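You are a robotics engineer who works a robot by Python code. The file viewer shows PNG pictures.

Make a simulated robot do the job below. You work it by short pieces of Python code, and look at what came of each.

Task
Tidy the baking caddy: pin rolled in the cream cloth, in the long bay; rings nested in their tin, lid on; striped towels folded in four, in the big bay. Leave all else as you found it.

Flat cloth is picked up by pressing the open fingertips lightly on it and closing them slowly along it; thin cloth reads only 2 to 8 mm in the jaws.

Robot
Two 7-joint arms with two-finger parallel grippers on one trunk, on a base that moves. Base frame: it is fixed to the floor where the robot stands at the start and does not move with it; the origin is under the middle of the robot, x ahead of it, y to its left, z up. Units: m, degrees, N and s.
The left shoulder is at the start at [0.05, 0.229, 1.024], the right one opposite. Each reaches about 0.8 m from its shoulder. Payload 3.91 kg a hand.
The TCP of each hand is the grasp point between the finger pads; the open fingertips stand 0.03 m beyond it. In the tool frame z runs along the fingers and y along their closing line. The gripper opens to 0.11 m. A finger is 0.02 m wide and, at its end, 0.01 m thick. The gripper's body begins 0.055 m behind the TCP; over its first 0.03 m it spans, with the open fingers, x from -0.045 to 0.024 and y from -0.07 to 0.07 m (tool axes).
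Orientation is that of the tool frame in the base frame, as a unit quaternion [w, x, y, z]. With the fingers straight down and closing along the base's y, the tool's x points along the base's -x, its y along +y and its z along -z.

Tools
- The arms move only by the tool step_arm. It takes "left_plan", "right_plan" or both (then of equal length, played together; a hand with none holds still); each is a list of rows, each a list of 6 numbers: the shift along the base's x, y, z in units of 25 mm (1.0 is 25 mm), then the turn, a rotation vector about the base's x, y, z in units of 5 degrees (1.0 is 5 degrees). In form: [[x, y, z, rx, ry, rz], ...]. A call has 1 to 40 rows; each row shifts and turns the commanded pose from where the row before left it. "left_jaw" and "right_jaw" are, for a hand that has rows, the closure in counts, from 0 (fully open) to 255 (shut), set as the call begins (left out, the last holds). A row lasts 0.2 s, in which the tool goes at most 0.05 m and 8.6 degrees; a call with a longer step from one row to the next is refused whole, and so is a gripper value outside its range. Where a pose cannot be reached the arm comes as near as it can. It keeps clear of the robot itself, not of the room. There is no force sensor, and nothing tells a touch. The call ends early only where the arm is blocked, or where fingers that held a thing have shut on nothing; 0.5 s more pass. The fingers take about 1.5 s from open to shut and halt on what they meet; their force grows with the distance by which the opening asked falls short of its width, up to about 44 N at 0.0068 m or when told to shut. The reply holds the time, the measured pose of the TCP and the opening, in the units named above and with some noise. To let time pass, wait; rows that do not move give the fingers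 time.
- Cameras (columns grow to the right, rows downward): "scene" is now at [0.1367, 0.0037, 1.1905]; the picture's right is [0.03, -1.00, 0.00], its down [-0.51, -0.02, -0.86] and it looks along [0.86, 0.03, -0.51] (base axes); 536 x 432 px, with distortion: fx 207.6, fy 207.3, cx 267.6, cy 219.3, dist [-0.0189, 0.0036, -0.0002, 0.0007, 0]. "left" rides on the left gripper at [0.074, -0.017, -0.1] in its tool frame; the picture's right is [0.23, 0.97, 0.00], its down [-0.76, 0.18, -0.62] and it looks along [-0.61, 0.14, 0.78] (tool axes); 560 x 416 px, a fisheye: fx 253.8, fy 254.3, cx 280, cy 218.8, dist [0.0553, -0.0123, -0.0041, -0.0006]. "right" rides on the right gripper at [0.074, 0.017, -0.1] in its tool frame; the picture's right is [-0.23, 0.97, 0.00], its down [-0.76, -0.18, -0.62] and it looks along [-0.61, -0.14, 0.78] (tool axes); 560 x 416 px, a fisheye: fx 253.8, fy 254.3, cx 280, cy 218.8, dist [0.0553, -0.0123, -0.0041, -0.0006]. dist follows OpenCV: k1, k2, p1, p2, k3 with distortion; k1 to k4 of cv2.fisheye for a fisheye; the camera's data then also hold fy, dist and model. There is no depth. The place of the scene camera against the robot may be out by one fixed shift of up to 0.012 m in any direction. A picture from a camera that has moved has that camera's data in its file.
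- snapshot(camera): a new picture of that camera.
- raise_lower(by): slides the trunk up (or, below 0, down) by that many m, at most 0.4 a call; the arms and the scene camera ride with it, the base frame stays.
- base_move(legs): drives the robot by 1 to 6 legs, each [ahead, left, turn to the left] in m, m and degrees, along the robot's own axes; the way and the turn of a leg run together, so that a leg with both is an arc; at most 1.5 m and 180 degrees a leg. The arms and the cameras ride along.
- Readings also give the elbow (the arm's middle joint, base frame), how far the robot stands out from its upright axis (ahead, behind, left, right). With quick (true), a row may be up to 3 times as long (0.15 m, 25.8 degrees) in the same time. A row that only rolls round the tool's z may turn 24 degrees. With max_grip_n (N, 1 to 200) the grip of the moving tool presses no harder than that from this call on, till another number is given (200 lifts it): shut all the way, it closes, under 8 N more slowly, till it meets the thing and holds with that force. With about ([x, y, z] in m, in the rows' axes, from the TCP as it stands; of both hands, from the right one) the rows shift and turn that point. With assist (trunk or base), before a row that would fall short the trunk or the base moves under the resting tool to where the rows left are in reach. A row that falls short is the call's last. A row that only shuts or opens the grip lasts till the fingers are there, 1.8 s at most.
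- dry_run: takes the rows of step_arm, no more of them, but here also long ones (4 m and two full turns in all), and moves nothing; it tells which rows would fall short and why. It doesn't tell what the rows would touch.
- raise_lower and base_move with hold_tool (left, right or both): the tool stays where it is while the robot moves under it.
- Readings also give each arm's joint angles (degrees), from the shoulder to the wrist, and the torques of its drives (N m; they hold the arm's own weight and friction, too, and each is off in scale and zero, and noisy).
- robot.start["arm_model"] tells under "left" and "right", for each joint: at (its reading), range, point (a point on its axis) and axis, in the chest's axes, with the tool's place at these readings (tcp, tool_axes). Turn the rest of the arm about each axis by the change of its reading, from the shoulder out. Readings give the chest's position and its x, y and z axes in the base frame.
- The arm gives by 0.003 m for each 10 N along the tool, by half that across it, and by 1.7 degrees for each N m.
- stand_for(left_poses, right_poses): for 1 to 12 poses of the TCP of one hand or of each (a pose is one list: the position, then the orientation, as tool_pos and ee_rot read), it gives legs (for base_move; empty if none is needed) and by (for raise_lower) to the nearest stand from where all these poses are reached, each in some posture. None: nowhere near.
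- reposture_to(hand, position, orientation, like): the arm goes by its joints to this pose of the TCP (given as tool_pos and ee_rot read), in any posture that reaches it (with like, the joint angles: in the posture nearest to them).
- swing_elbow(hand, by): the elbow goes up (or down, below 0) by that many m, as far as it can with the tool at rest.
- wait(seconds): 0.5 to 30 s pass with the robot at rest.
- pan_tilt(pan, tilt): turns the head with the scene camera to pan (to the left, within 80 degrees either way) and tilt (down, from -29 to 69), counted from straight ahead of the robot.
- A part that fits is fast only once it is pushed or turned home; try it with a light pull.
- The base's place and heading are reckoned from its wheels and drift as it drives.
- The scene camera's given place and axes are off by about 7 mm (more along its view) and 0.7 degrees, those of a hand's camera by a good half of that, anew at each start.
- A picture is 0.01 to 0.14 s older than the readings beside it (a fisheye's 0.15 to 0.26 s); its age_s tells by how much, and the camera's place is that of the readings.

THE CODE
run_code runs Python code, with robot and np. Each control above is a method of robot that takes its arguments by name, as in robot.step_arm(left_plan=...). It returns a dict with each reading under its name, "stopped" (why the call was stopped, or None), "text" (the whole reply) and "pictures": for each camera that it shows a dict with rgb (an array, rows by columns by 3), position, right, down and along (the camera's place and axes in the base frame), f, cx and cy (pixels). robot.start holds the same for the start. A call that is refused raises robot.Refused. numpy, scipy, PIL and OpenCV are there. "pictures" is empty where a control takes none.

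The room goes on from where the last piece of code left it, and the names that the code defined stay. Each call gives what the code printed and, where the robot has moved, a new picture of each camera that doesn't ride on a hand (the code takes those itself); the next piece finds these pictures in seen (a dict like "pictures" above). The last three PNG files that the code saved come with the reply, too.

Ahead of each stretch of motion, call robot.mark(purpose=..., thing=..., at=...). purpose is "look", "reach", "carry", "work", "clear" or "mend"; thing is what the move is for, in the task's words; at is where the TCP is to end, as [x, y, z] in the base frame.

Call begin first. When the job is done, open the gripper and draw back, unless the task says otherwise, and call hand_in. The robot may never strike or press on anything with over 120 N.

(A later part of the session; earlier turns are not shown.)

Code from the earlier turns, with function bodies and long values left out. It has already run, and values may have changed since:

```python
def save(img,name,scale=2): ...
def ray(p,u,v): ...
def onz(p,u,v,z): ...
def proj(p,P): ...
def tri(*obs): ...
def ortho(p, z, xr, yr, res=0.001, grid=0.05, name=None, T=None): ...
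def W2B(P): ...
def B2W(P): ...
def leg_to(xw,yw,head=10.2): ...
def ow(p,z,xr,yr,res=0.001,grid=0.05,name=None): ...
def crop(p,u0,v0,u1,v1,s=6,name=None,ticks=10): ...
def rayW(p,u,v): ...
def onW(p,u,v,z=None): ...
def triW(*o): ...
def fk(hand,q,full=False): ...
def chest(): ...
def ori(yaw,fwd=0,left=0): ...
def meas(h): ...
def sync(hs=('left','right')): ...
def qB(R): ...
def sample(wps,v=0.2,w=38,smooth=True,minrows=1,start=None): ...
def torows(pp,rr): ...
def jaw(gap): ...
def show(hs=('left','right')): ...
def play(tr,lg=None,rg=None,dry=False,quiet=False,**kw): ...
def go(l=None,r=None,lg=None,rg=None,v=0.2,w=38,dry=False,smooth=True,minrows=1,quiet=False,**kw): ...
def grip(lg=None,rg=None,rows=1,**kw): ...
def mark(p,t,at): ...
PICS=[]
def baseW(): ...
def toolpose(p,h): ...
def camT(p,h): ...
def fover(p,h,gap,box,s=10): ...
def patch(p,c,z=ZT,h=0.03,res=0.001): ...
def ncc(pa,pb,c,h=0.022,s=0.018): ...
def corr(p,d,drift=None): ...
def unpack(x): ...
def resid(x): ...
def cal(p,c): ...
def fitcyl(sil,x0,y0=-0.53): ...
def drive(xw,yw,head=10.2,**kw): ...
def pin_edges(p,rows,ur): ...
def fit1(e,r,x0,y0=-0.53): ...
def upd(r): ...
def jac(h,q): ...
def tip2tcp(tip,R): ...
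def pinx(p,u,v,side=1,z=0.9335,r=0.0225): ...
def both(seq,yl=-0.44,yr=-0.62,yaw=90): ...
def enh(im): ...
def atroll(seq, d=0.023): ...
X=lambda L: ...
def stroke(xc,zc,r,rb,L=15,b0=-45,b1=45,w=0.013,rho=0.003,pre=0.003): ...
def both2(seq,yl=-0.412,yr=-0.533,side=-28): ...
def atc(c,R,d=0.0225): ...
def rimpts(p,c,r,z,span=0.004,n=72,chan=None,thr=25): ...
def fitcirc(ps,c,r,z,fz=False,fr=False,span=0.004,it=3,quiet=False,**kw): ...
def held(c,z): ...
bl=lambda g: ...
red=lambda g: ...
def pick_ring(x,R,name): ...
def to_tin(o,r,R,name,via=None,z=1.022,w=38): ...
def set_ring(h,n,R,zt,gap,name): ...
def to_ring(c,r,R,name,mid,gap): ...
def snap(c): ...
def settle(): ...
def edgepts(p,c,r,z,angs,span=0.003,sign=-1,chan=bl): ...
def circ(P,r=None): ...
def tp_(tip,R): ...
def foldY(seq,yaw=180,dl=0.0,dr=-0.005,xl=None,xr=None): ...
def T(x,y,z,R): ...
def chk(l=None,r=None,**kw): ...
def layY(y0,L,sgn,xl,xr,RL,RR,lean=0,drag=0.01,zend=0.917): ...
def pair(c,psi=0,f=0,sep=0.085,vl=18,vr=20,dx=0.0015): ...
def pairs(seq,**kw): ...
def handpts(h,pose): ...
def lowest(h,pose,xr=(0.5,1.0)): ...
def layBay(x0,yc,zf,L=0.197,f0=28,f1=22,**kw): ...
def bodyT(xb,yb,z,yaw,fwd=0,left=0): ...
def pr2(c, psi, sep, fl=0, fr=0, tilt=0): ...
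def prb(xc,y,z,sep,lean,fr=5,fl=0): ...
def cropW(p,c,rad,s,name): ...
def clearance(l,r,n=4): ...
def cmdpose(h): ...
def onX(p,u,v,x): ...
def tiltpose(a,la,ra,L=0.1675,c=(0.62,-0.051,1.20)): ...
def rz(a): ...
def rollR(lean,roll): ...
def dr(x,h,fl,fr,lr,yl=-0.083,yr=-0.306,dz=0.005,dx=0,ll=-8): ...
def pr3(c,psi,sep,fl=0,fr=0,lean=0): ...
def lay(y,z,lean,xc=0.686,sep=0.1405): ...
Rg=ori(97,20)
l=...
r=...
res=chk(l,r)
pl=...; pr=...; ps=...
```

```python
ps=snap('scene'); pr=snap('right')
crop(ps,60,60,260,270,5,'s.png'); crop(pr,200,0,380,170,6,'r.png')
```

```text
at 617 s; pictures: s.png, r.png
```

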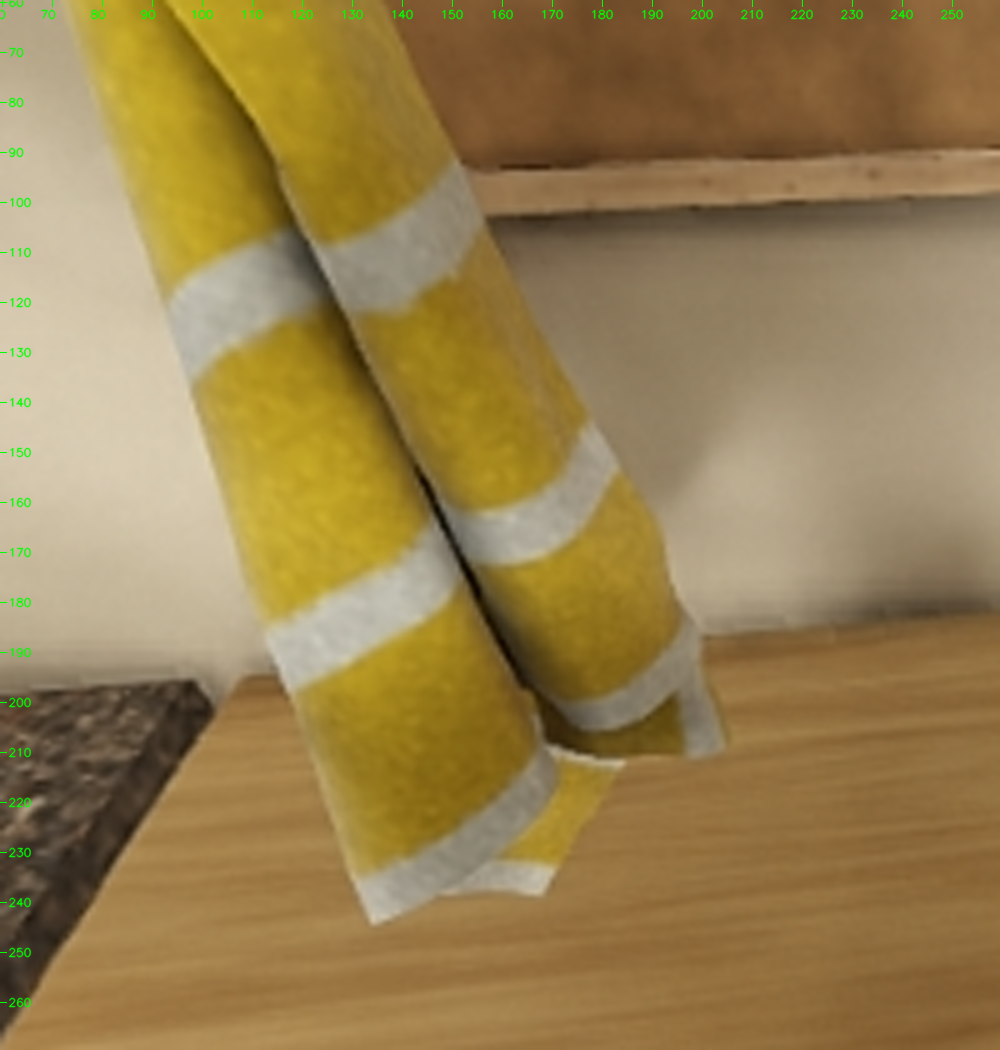

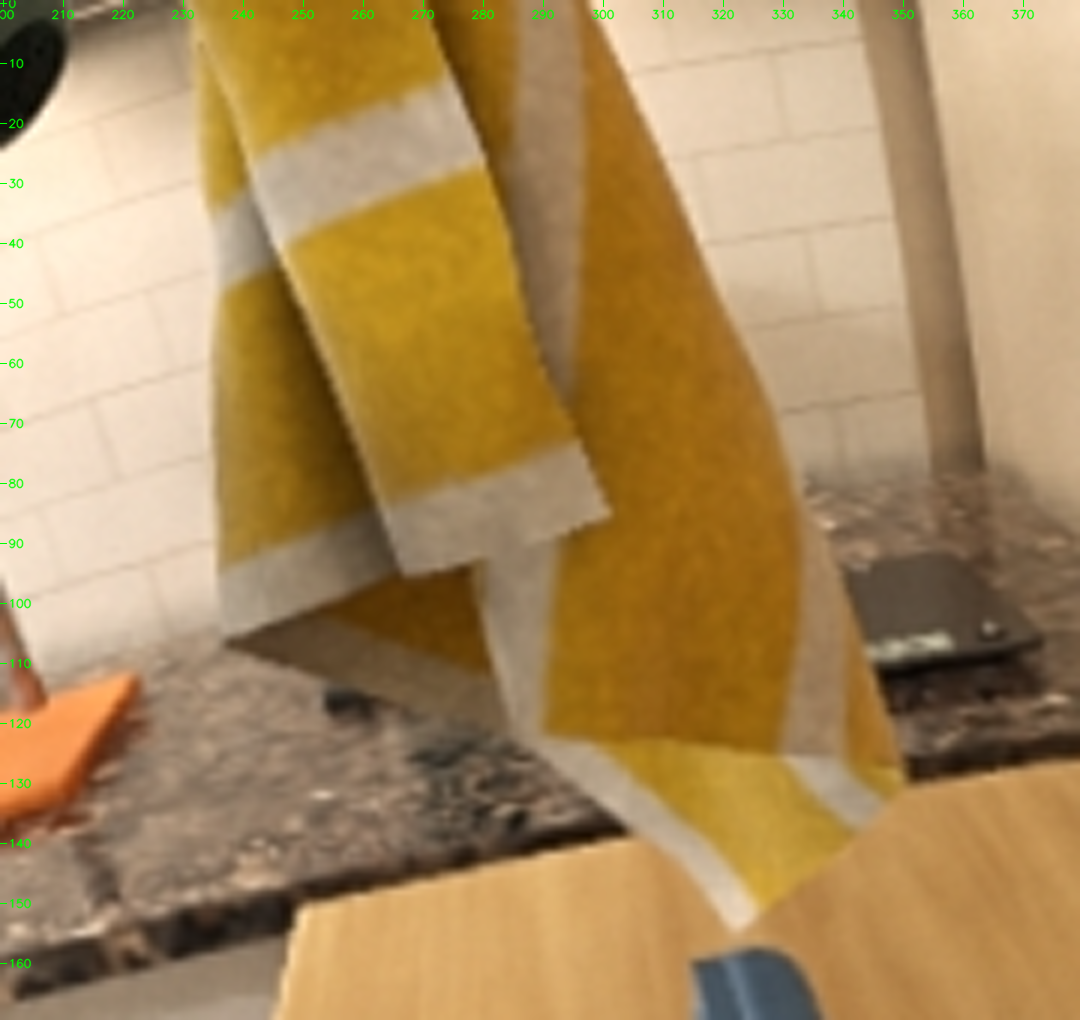

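```python
Bp=triW((ps,199.5,189),(pr,301.5,85.5)); Fp=triW((ps,184,205),(pr,267,95)); print(Bp,Fp,triW((ps,178,146),(pr,274,12)))
A=np.array([0.64,-0.06,1.40]); d=Bp[0]-A; print(np.linalg.norm(d)); f=Fp[0]-Bp[0]; print(f,np.degrees(np.arctan2(f[1],f[0])))
```

```text
(array([ 0.667 , -0.1347,  1.1496]), [0.0052, 0.0052]) (array([ 0.6286, -0.1124,  1.1453]), [0.0027, 0.0027]) (array([ 0.6583, -0.1243,  1.2313]), [0.004, 0.004])
0.26269611721531017
[-0.0384  0.0223 -0.0043] 149.8550150146141
at 617 s; pictures: none, as the robot has not moved
```

```python
RA=rz(15)*ori(90,0,88)
l=[T(0.643,-0.065,1.395,ori(65,10,-38)),T(0.645,-0.07,1.385,ori(45,10,-33)),T(0.645,-0.07,1.35,ori(43,10,-32))]
r=[T(0.638,-0.26,1.125,rz(6)*ori(90,0,88)),T(0.635,-0.235,1.118,rz(12)*ori(90,0,88)),T(0.63,-0.21,1.112,RA)]
res=chk(l,r); print(res,clearance(l,r))
if res=='OK':
    mark('reach','corner of the yellow towel',r[-1][0])
    go(l=l,r=r,rg=0.05,v=0.07,w=30)
    settle(); settle()
    ps=snap('scene'); pr=snap('right')
    crop(ps,100,90,300,290,5,'s.png'); crop(pr,170,20,400,220,5,'r.png')
```

```text
9 rows; every row is in reach
OK 0.34
left pos [ 0.6405 -0.0541  1.3748] err mm [-0.   0.  -0.3] rot err 0.3 gap 0.0024 q [114.8, 44.9, -63.4, 93.6, 122.1, -97.5, -72.7] tq [10.7, -1.72, 4.74, -1.1, 0.13, 0.6, 0.0] elb [0.5  0.24 1.33]
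right pos [ 0.6379 -0.2391  1.1131] err mm [ 0.2 -0.2  0.1] rot err 0.2 gap 0.0496 q [52.8, 43.4, -59.1, 99.6, -31.6, 59.8, -80.7] tq [11.39, 1.12, 4.78, 2.04, 0.77, -0.33, -0.01] elb [ 0.46 -0.62  1.09]
at 621 s; pictures: scene, s.png, r.png
```

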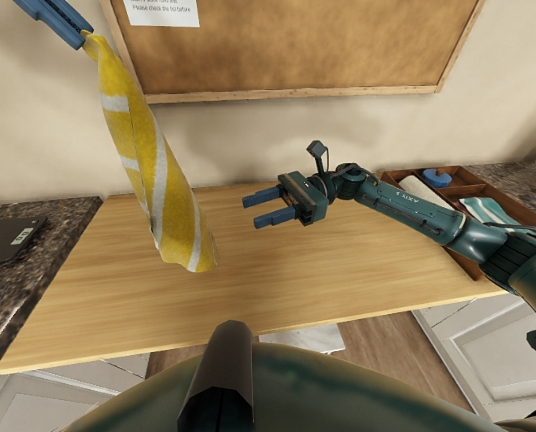

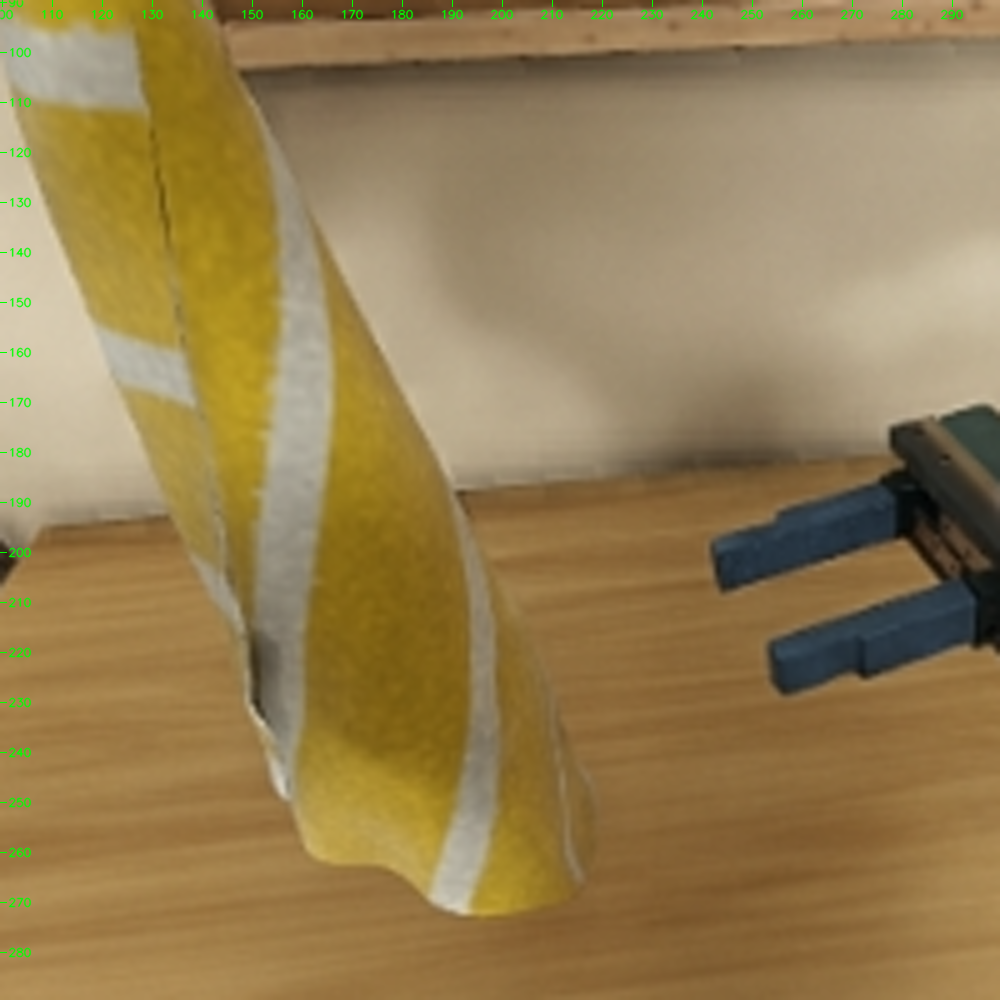

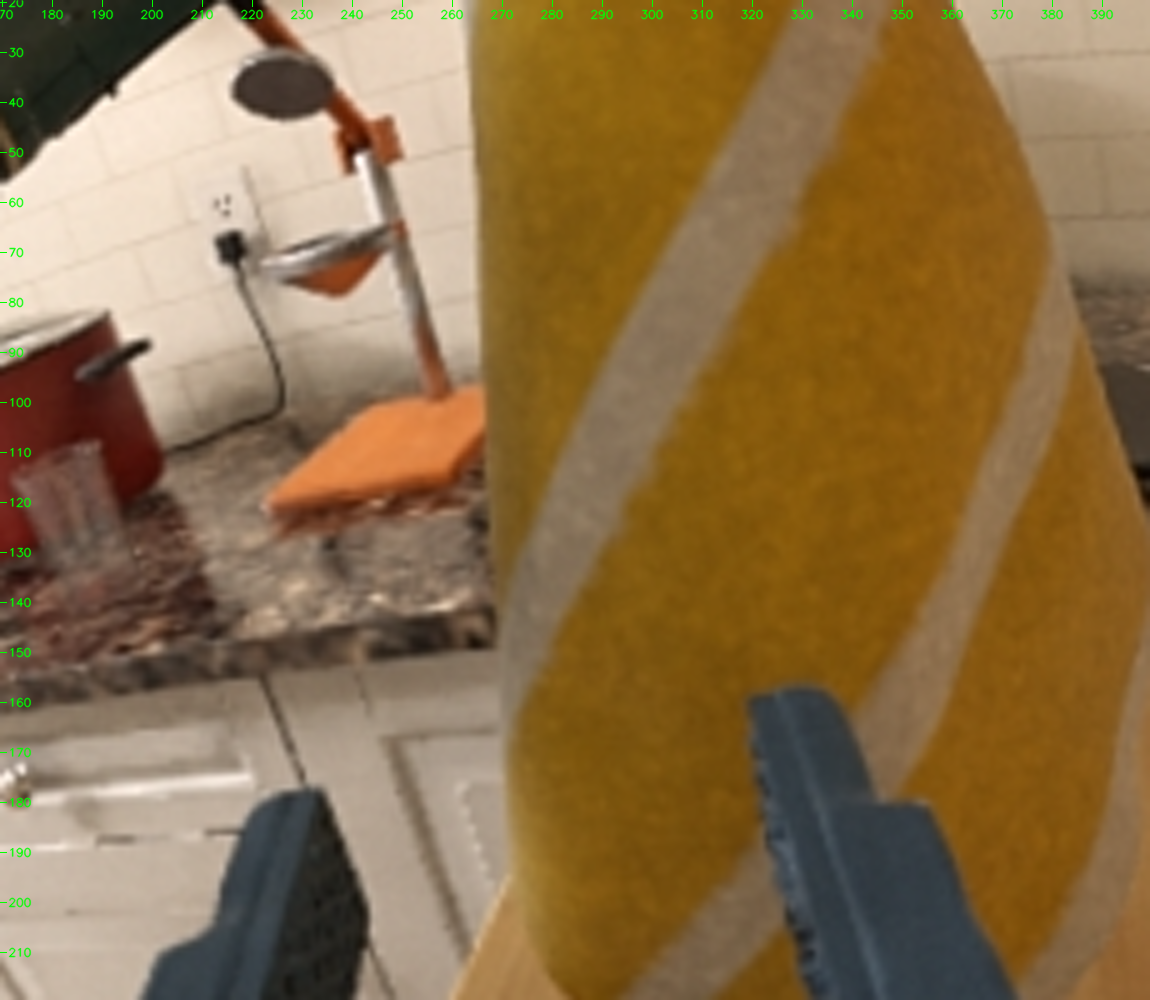

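```python
ps=snap('scene'); pr=snap('right'); pl=snap('left')
crop(ps,40,10,280,290,4,'s.png'); save(pr['rgb'],'r.png',2); save(pl['rgb'],'l.png',2)
```

```text
at 621 s; pictures: s.png, r.png, l.png
```

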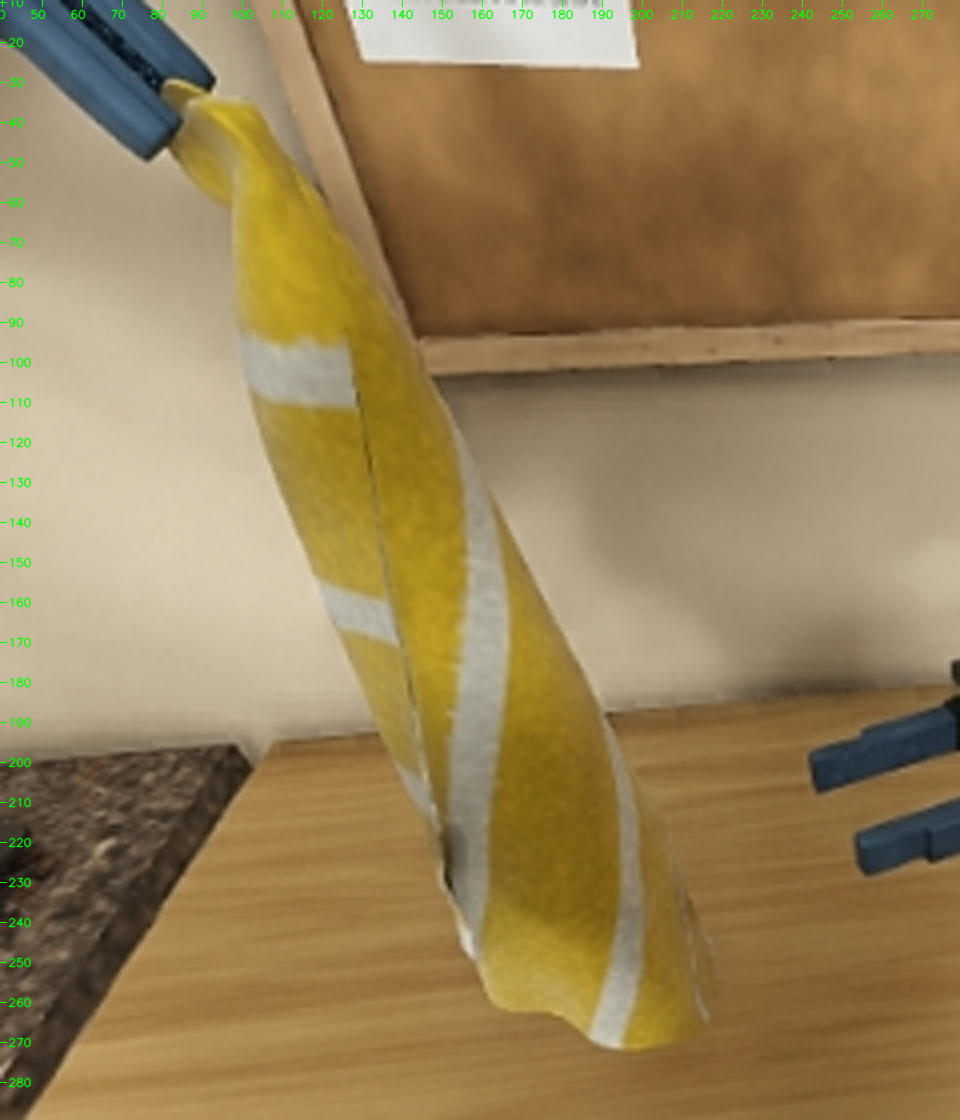

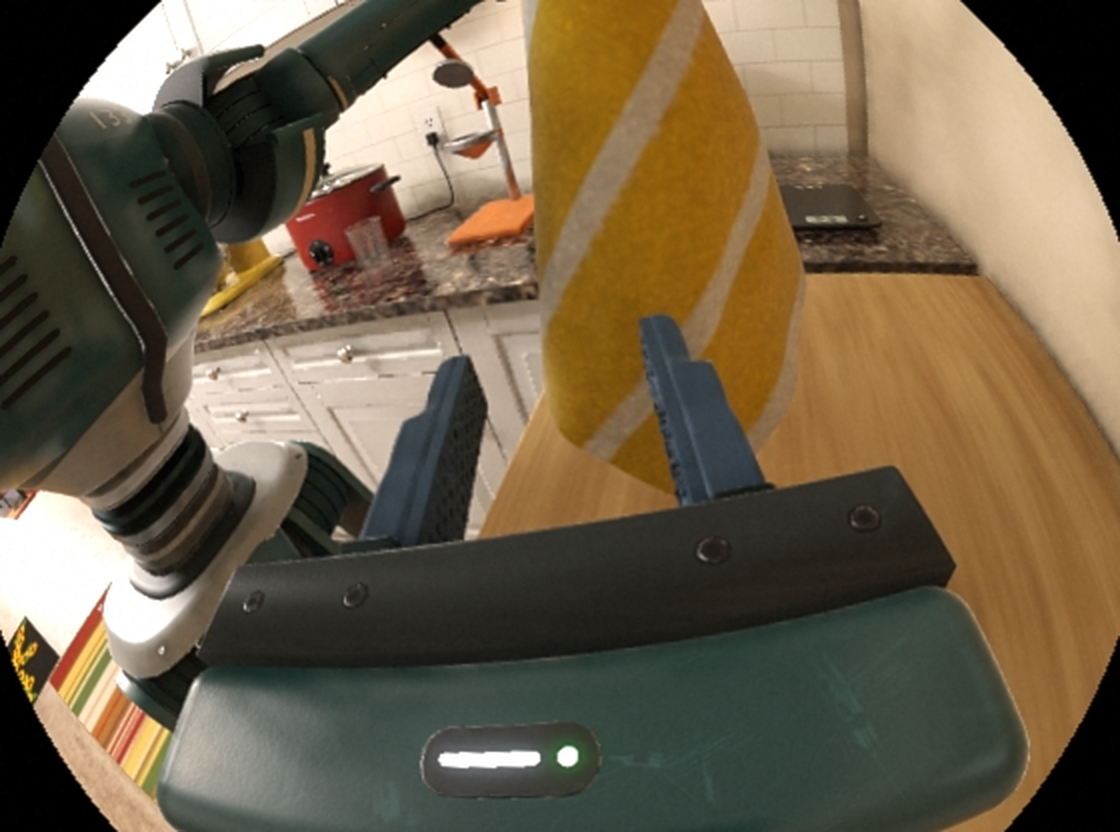

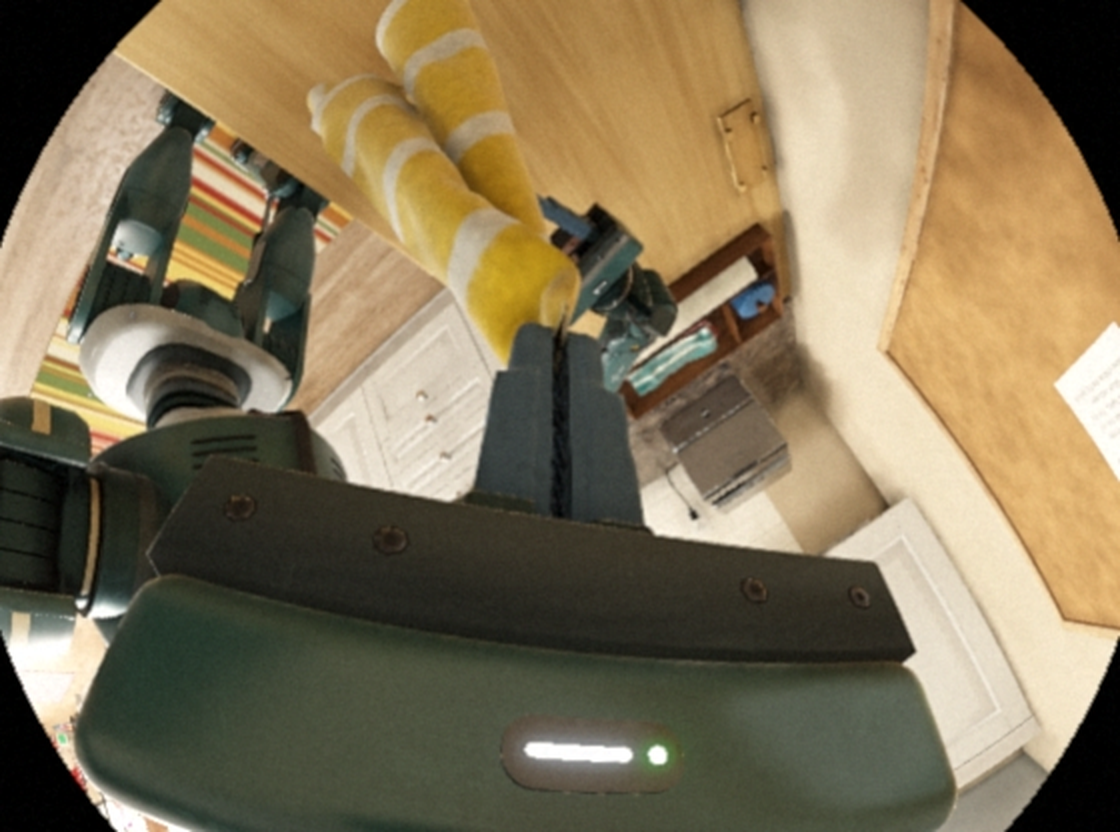

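```python
A=np.array([0.645,-0.07,1.35])
def atdist(p,u,v,A,D):
    o,d=rayW(p,u,v); d=d/np.linalg.norm(d); b=np.dot(d,o-A); c=np.dot(o-A,o-A)-D*D; q=b*b-c
    return [(o+d*t).round(3) for t in (-b-np.sqrt(max(q,0)),-b+np.sqrt(max(q,0)))],round(q,4)
for uv in [(148,216),(151,231),(157,249)]: print(uv,atdist(ps,*uv,A,0.263))
print(atdist(ps,139,170,A,0.19),atdist(ps,129,111,A,0.12))
crop(pl,135,0,255,130,8,'l.png'); crop(ps,120,180,200,280,10,'s.png')
```

```text
(148, 216) ([array([ 0.406, -0.175,  1.317]), array([ 0.671, -0.028,  1.092])], np.float64(0.0356))
(151, 231) ([array([ 0.406, -0.173,  1.31 ]), array([ 0.632, -0.04 ,  1.089])], np.float64(0.0294))
(157, 249) ([array([ 0.407, -0.171,  1.3  ]), array([ 0.584, -0.062,  1.094])], np.float64(0.0213))
([array([ 0.479, -0.143,  1.293]), array([ 0.701, -0.036,  1.172])], np.float64(0.0188)) ([array([ 0.547, -0.124,  1.308]), array([ 0.722, -0.052,  1.26 ])], np.float64(0.0096))
at 621 s; pictures: l.png, s.png
```

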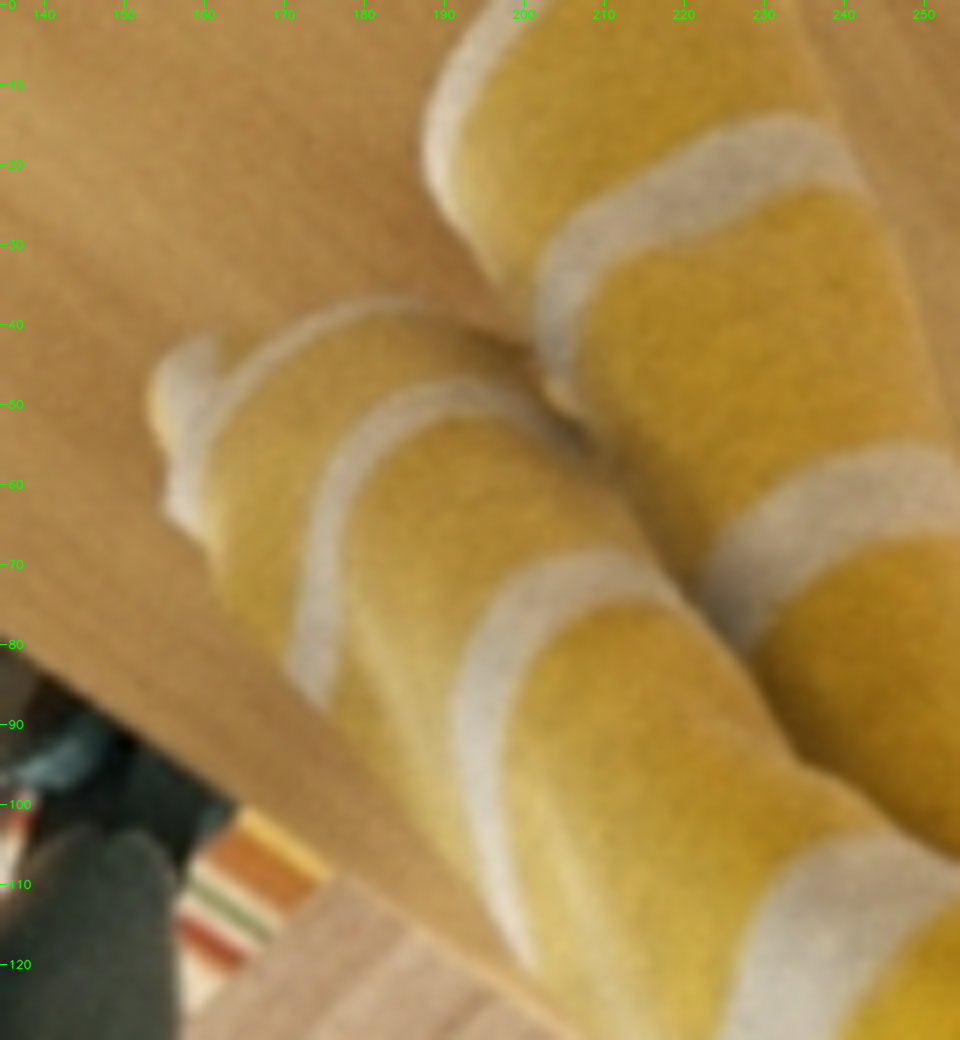

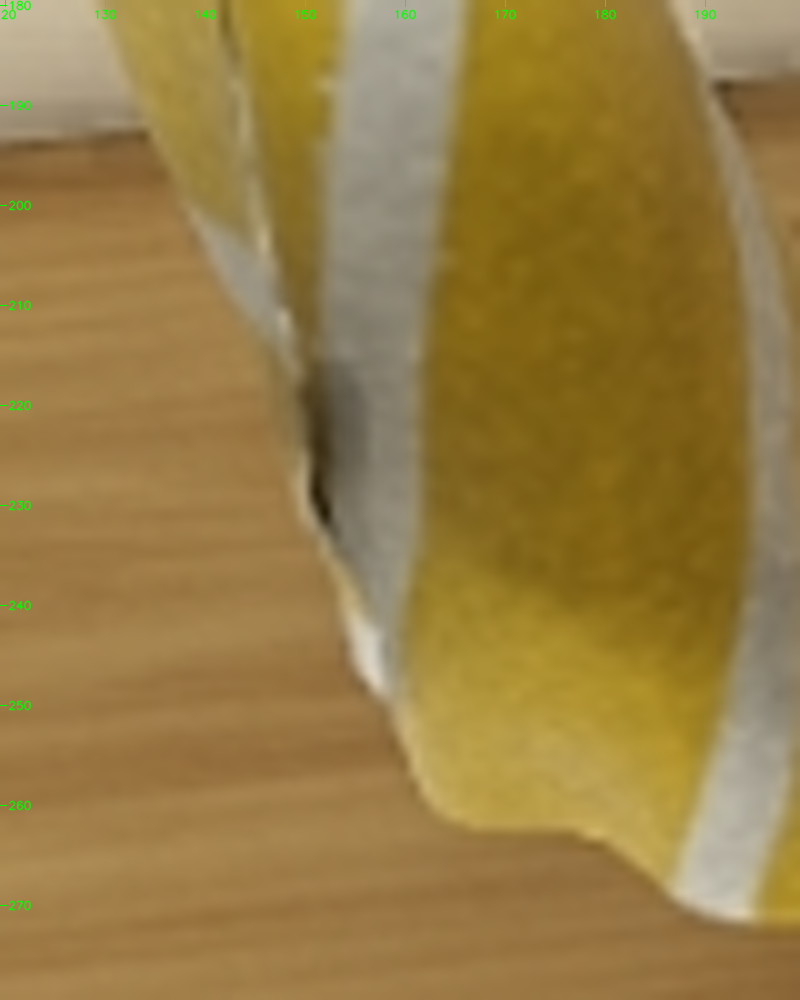

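```python
R1=ori(43,10,-32)
l=[T(0.645,-0.07,1.375,rz(15)*R1),T(0.645,-0.07,1.385,rz(45)*R1),T(0.645,-0.07,1.385,rz(68)*R1)]
res=chk(l); print(res)
if res=='OK':
    mark('mend','yellow striped towel',l[-1][0])
    go(l=l,v=0.05,w=22)
    settle(); settle()
    ps=snap('scene'); pr=snap('right')
    crop(ps,80,70,300,290,4,'s.png'); crop(pr,170,0,420,220,4,'r.png')
```

```text
11 rows; every row is in reach
OK
left pos [ 0.6278 -0.0684  1.41  ] err mm [-0.8 -0.2 -0.1] rot err 0.2 gap 0.0024 q [138.4, 35.7, -81.1, 98.7, 106.5, -103.1, -3.2] tq [9.37, -0.93, 4.01, -3.01, -0.39, 0.24, -0.02] elb [0.47 0.2  1.42]
at 627 s; pictures: scene, s.png, r.png
```

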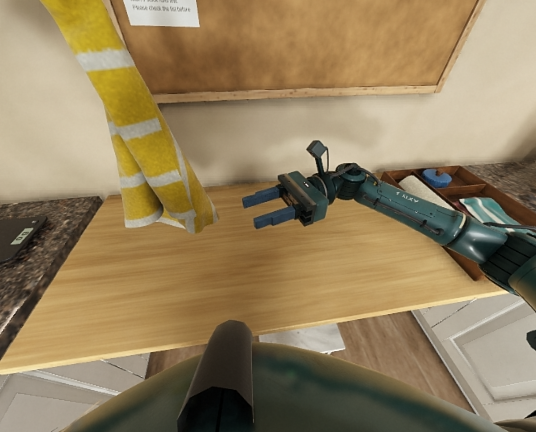

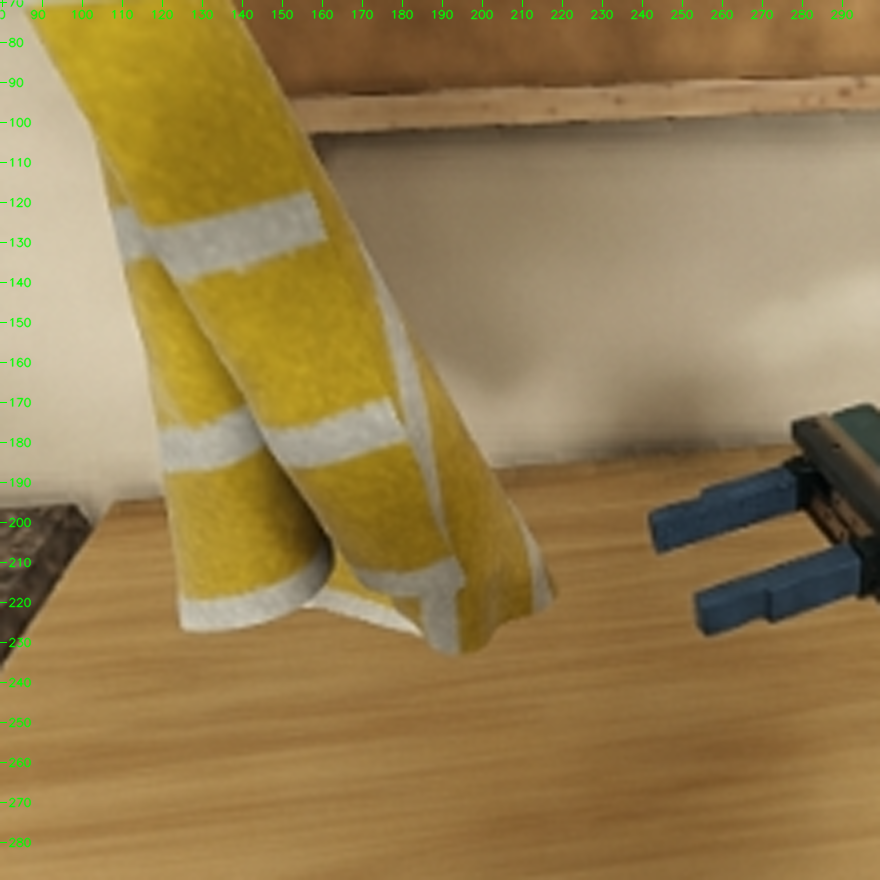

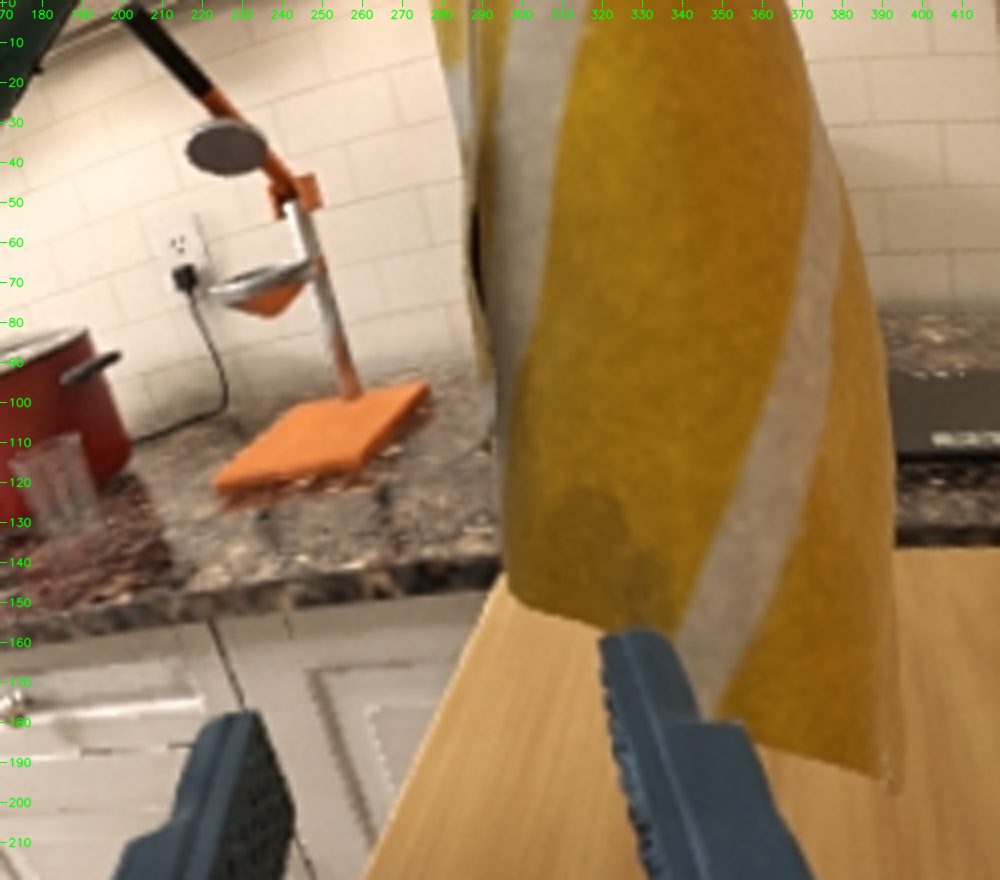

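```python
ps=snap('scene'); pr=snap('right'); pl=snap('left')
crop(ps,150,150,240,250,10,'s.png'); crop(pr,260,20,410,215,5,'r.png'); save(ps['rgb'],'s2.png',2)
```

```text
at 627 s; pictures: s.png, r.png, s2.png
```

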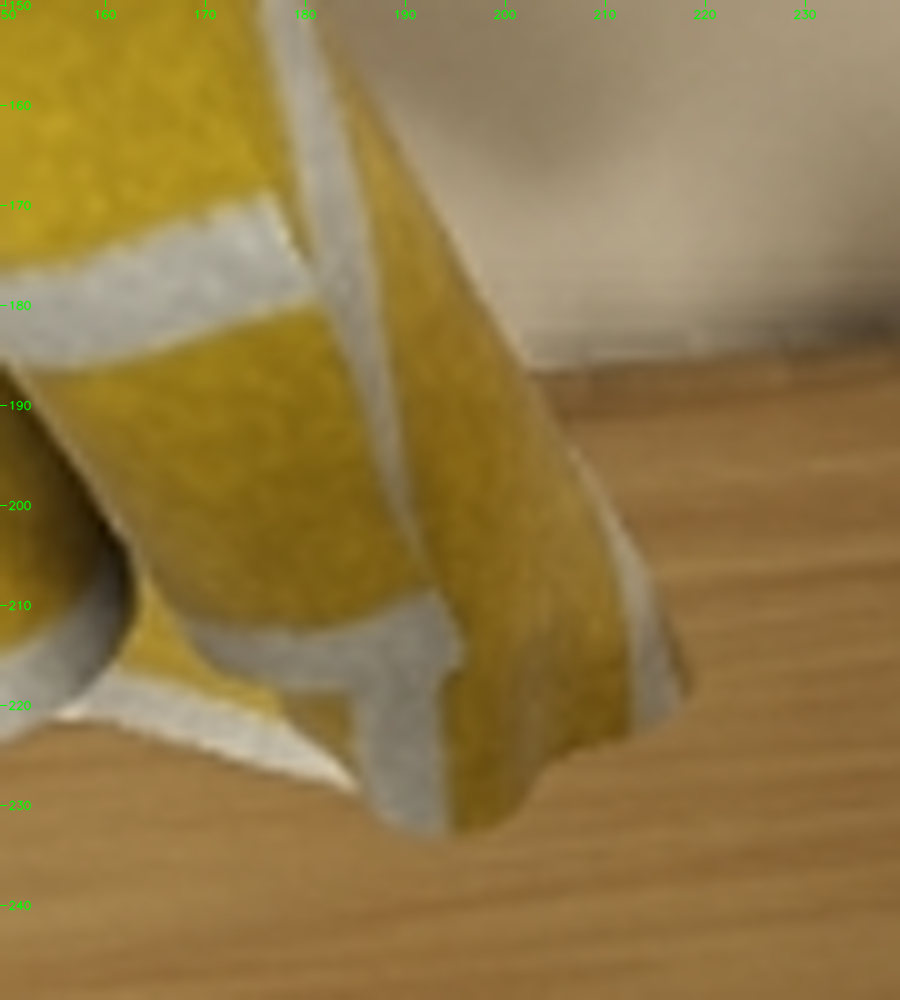

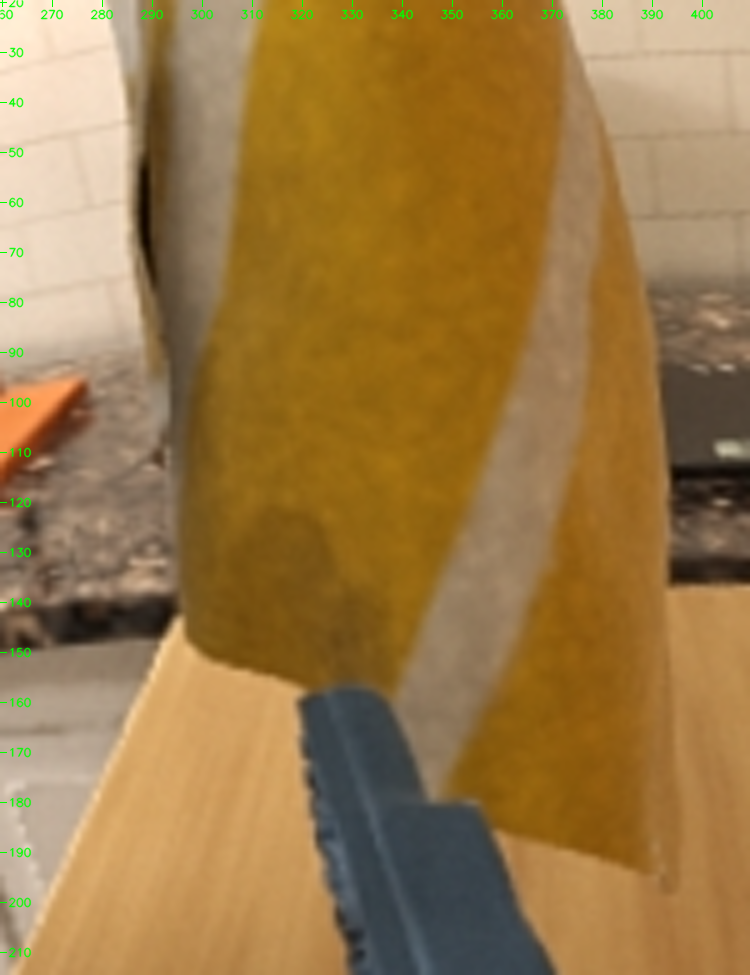

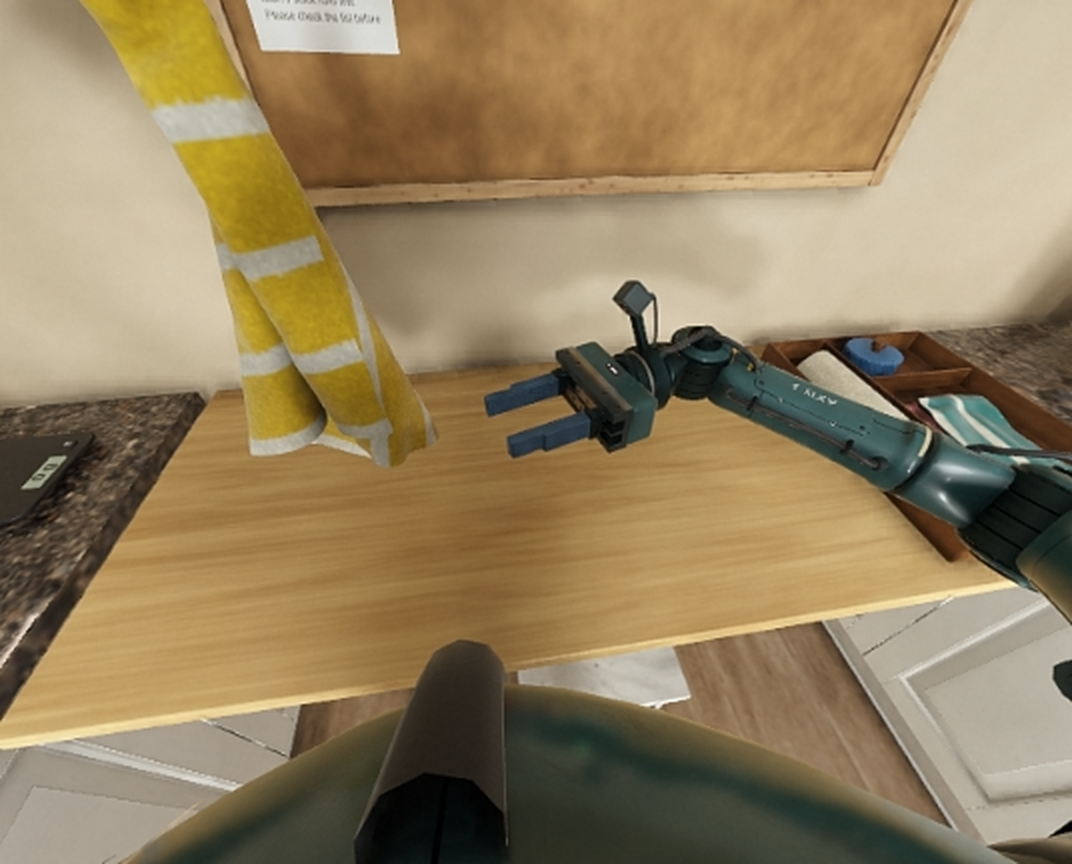

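```python
print('B',triW((ps,195.7,215.5),(pr,291.5,108)))
print('stripe1 at edge',triW((ps,181,179),(pr,286,37)))
print('bulk s1 bottom',triW((ps,194,233),(pr,297,147)))
print('bulk s2 bottom',triW((ps,212.7,223),(pr,347,183)))
print('bulk right',triW((ps,218.5,219),(pr,393,198)))
A=np.array([0.645,-0.07,1.385])
print(atdist(pr,393,198,A,0.39),atdist(pr,393,198,A,0.42))
```

```text
B (array([ 0.6212, -0.1264,  1.1283]), [0.0036, 0.0036])
stripe1 at edge (array([ 0.631 , -0.1207,  1.1892]), [0.0004, 0.0004])
bulk s1 bottom (array([ 0.6169, -0.1155,  1.0885]), [0.0012, 0.0012])
bulk s2 bottom (array([ 0.663 , -0.1424,  1.0629]), [0.0011, 0.0011])
bulk right (array([ 0.7005, -0.1478,  1.0436]), [0.0067, 0.0067])
([array([ 0.664, -0.445,  1.279]), array([ 0.713, -0.084,  1.001])], np.float64(0.0526)) ([array([ 0.659, -0.483,  1.308]), array([ 0.718, -0.046,  0.972])], np.float64(0.0769))
at 627 s; pictures: none, as the robot has not moved
```

```python
for i,p in enumerate(PICS[-18:]): print(len(PICS)-18+i,p['rgb'].shape[0],B2W(np.array(p['position'])).round(3))
save(pl['rgb'],'l.png',2)
```

```text
325 416 [0.742 0.17  1.135]
326 416 [ 0.856 -0.275  1.195]
327 416 [0.767 0.182 1.037]
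328 432 [ 0.355 -0.203  1.36 ]
329 416 [0.617 0.084 1.438]
330 416 [ 0.657 -0.409  1.21 ]
331 432 [ 0.355 -0.203  1.36 ]
332 416 [ 0.657 -0.409  1.21 ]
333 432 [ 0.355 -0.203  1.36 ]
334 416 [ 0.68  -0.33   1.191]
335 432 [ 0.355 -0.203  1.36 ]
336 416 [ 0.68  -0.33   1.191]
337 416 [0.674 0.052 1.434]
338 432 [ 0.355 -0.203  1.36 ]
339 416 [ 0.68  -0.33   1.191]
340 432 [ 0.355 -0.203  1.36 ]
341 416 [ 0.68  -0.33   1.191]
342 416 [0.543 0.002 1.47 ]
at 627 s; pictures: l.png
```

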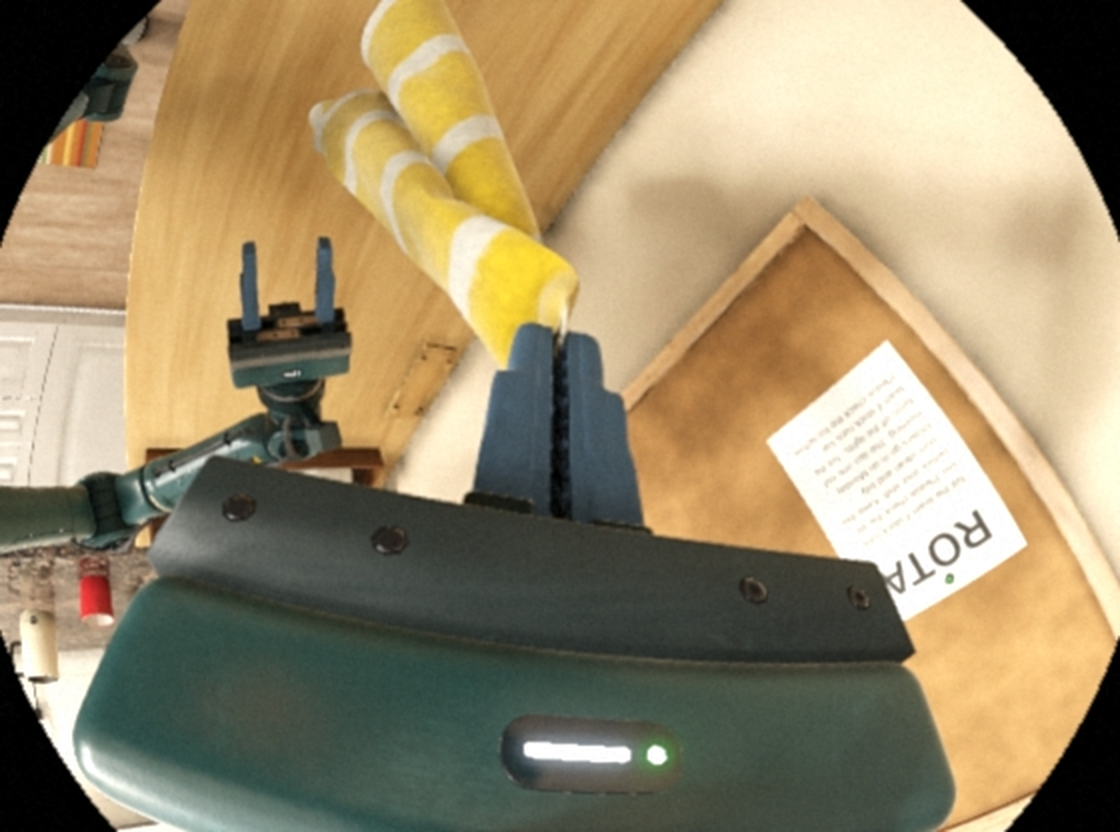

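```python
s0,r0=PICS[331],PICS[332]
Cc=triW((s0,168.5,238.5),(r0,322.5,155)); print('C',Cc)
S1=triW((s0,184,213),(r0,342,138)); print('stripe1 on short edge',S1)
Wf=triW((s0,134,244.5),(r0,236,107)); print('white fold',Wf)
We=triW((s0,149,238),(r0,296,129)); print('white edge',We)
print('s3 bottom',triW((s0,204,210),(r0,290,122)),triW((s0,197,211),(r0,290,122)))
A=np.array([0.64,-0.06,1.40]); print(np.linalg.norm(Cc[0]-A))
print(atdist(r0,322.5,155,A,0.39))
for x in (0.66,0.68,0.70,0.72):
    P=onX(ps,186,229,x); print(P.round(3),np.linalg.norm(P-np.array([0.645,-0.07,1.385])).round(3))
```

```text
C (array([ 0.6839, -0.0363,  1.0137]), [0.0038, 0.0038])
stripe1 on short edge (array([ 0.7124, -0.0785,  1.0569]), [0.003, 0.003])
white fold (array([ 0.5742, -0.0422,  1.1253]), [0.0025, 0.0025])
white edge (array([ 0.6496, -0.0201,  1.0599]), [0.0049, 0.0049])
s3 bottom (array([ 0.6475, -0.1364,  1.1146]), [0.003, 0.003]) (array([ 0.648 , -0.124 ,  1.1117]), [0.0015, 0.0015])
0.389508138554254
([array([ 0.658, -0.396,  1.203]), array([ 0.687, -0.03 ,  1.014])], np.float64(0.0425))
[ 0.66  -0.089  1.056] 0.33
[ 0.68  -0.082  1.036] 0.351
[ 0.7   -0.074  1.016] 0.373
[ 0.72  -0.067  0.996] 0.396
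at 627 s; pictures: none, as the robot has not moved
```

```python
RL=rz(68)*R1
for zt in (1.47,1.49,1.51):
  for xt,yt in ((0.62,-0.07),(0.62,-0.03),(0.66,-0.05)):
    print(zt,xt,yt,chk([T(xt,yt,zt,RL)])[:150])
```

```text
5 rows; every row is in reach
1.47 0.62 -0.07 OK
5 rows; every row is in reach
1.47 0.62 -0.03 OK
5 rows; every row is in reach
1.47 0.66 -0.05 OK
5 rows; every row is in reach
1.49 0.62 -0.07 OK
5 rows; every row is in reach
1.49 0.62 -0.03 OK
5 rows; every row is in reach
1.49 0.66 -0.05 OK
6 rows; every row is in reach
1.51 0.62 -0.07 OK
6 rows; every row is in reach
1.51 0.62 -0.03 OK
6 rows; every row is in reach
1.51 0.66 -0.05 OK
at 627 s; pictures: scene
```

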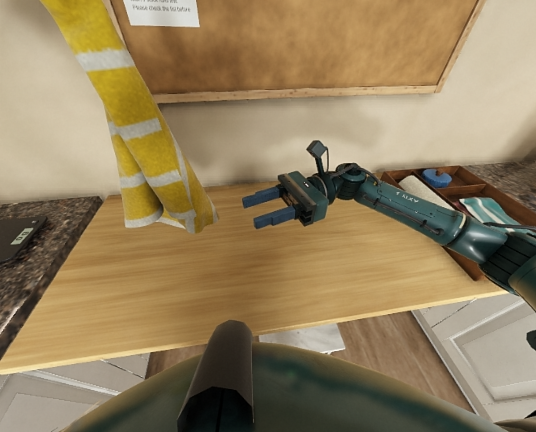

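```python
RC=rz(5)*ori(90,0,110)
l=[T(0.635,-0.07,1.46,RL),T(0.62,-0.07,1.52,RL)]
r=[T(0.65,-0.20,1.108,rz(10)*ori(90,0,99)),T(0.672,-0.17,1.11,RC)]
res=chk(l,r); print(res,clearance(l,r),lowest('right',r[-1]))
if res=='OK':
    mark('reach','corner of the yellow towel',r[-1][0])
    go(l=l,r=r,rg=0.045,v=0.08,w=25)
    settle(); settle()
    ps=snap('scene'); pr=snap('right')
    crop(ps,80,50,300,270,4,'s.png'); crop(pr,170,0,420,220,4,'r.png')
```

```text
6 rows; every row is in reach
OK 0.332 [ 0.61  -0.268  1.028]
left pos [ 0.6024 -0.0692  1.5451] err mm [-1.2 -1.   0. ] rot err 0.4 gap 0.0024 q [151.8, 22.5, -82.1, 66.7, 110.2, -114.9, -18.1] tq [8.02, -0.45, 2.17, -2.28, -0.32, 0.38, 0.11] elb [0.43 0.14 1.48]
right pos [ 0.6739 -0.1985  1.0994] err mm [-0.6 -0.4 -0.3] rot err 0.2 gap 0.0448 q [38.8, 29.7, -50.8, 90.6, -22.4, 54.0, -97.0] tq [12.1, 0.99, 4.54, 4.55, 0.72, 0.01, 0.11] elb [ 0.45 -0.56  1.02]
at 631 s; pictures: scene, s.png, r.png
```

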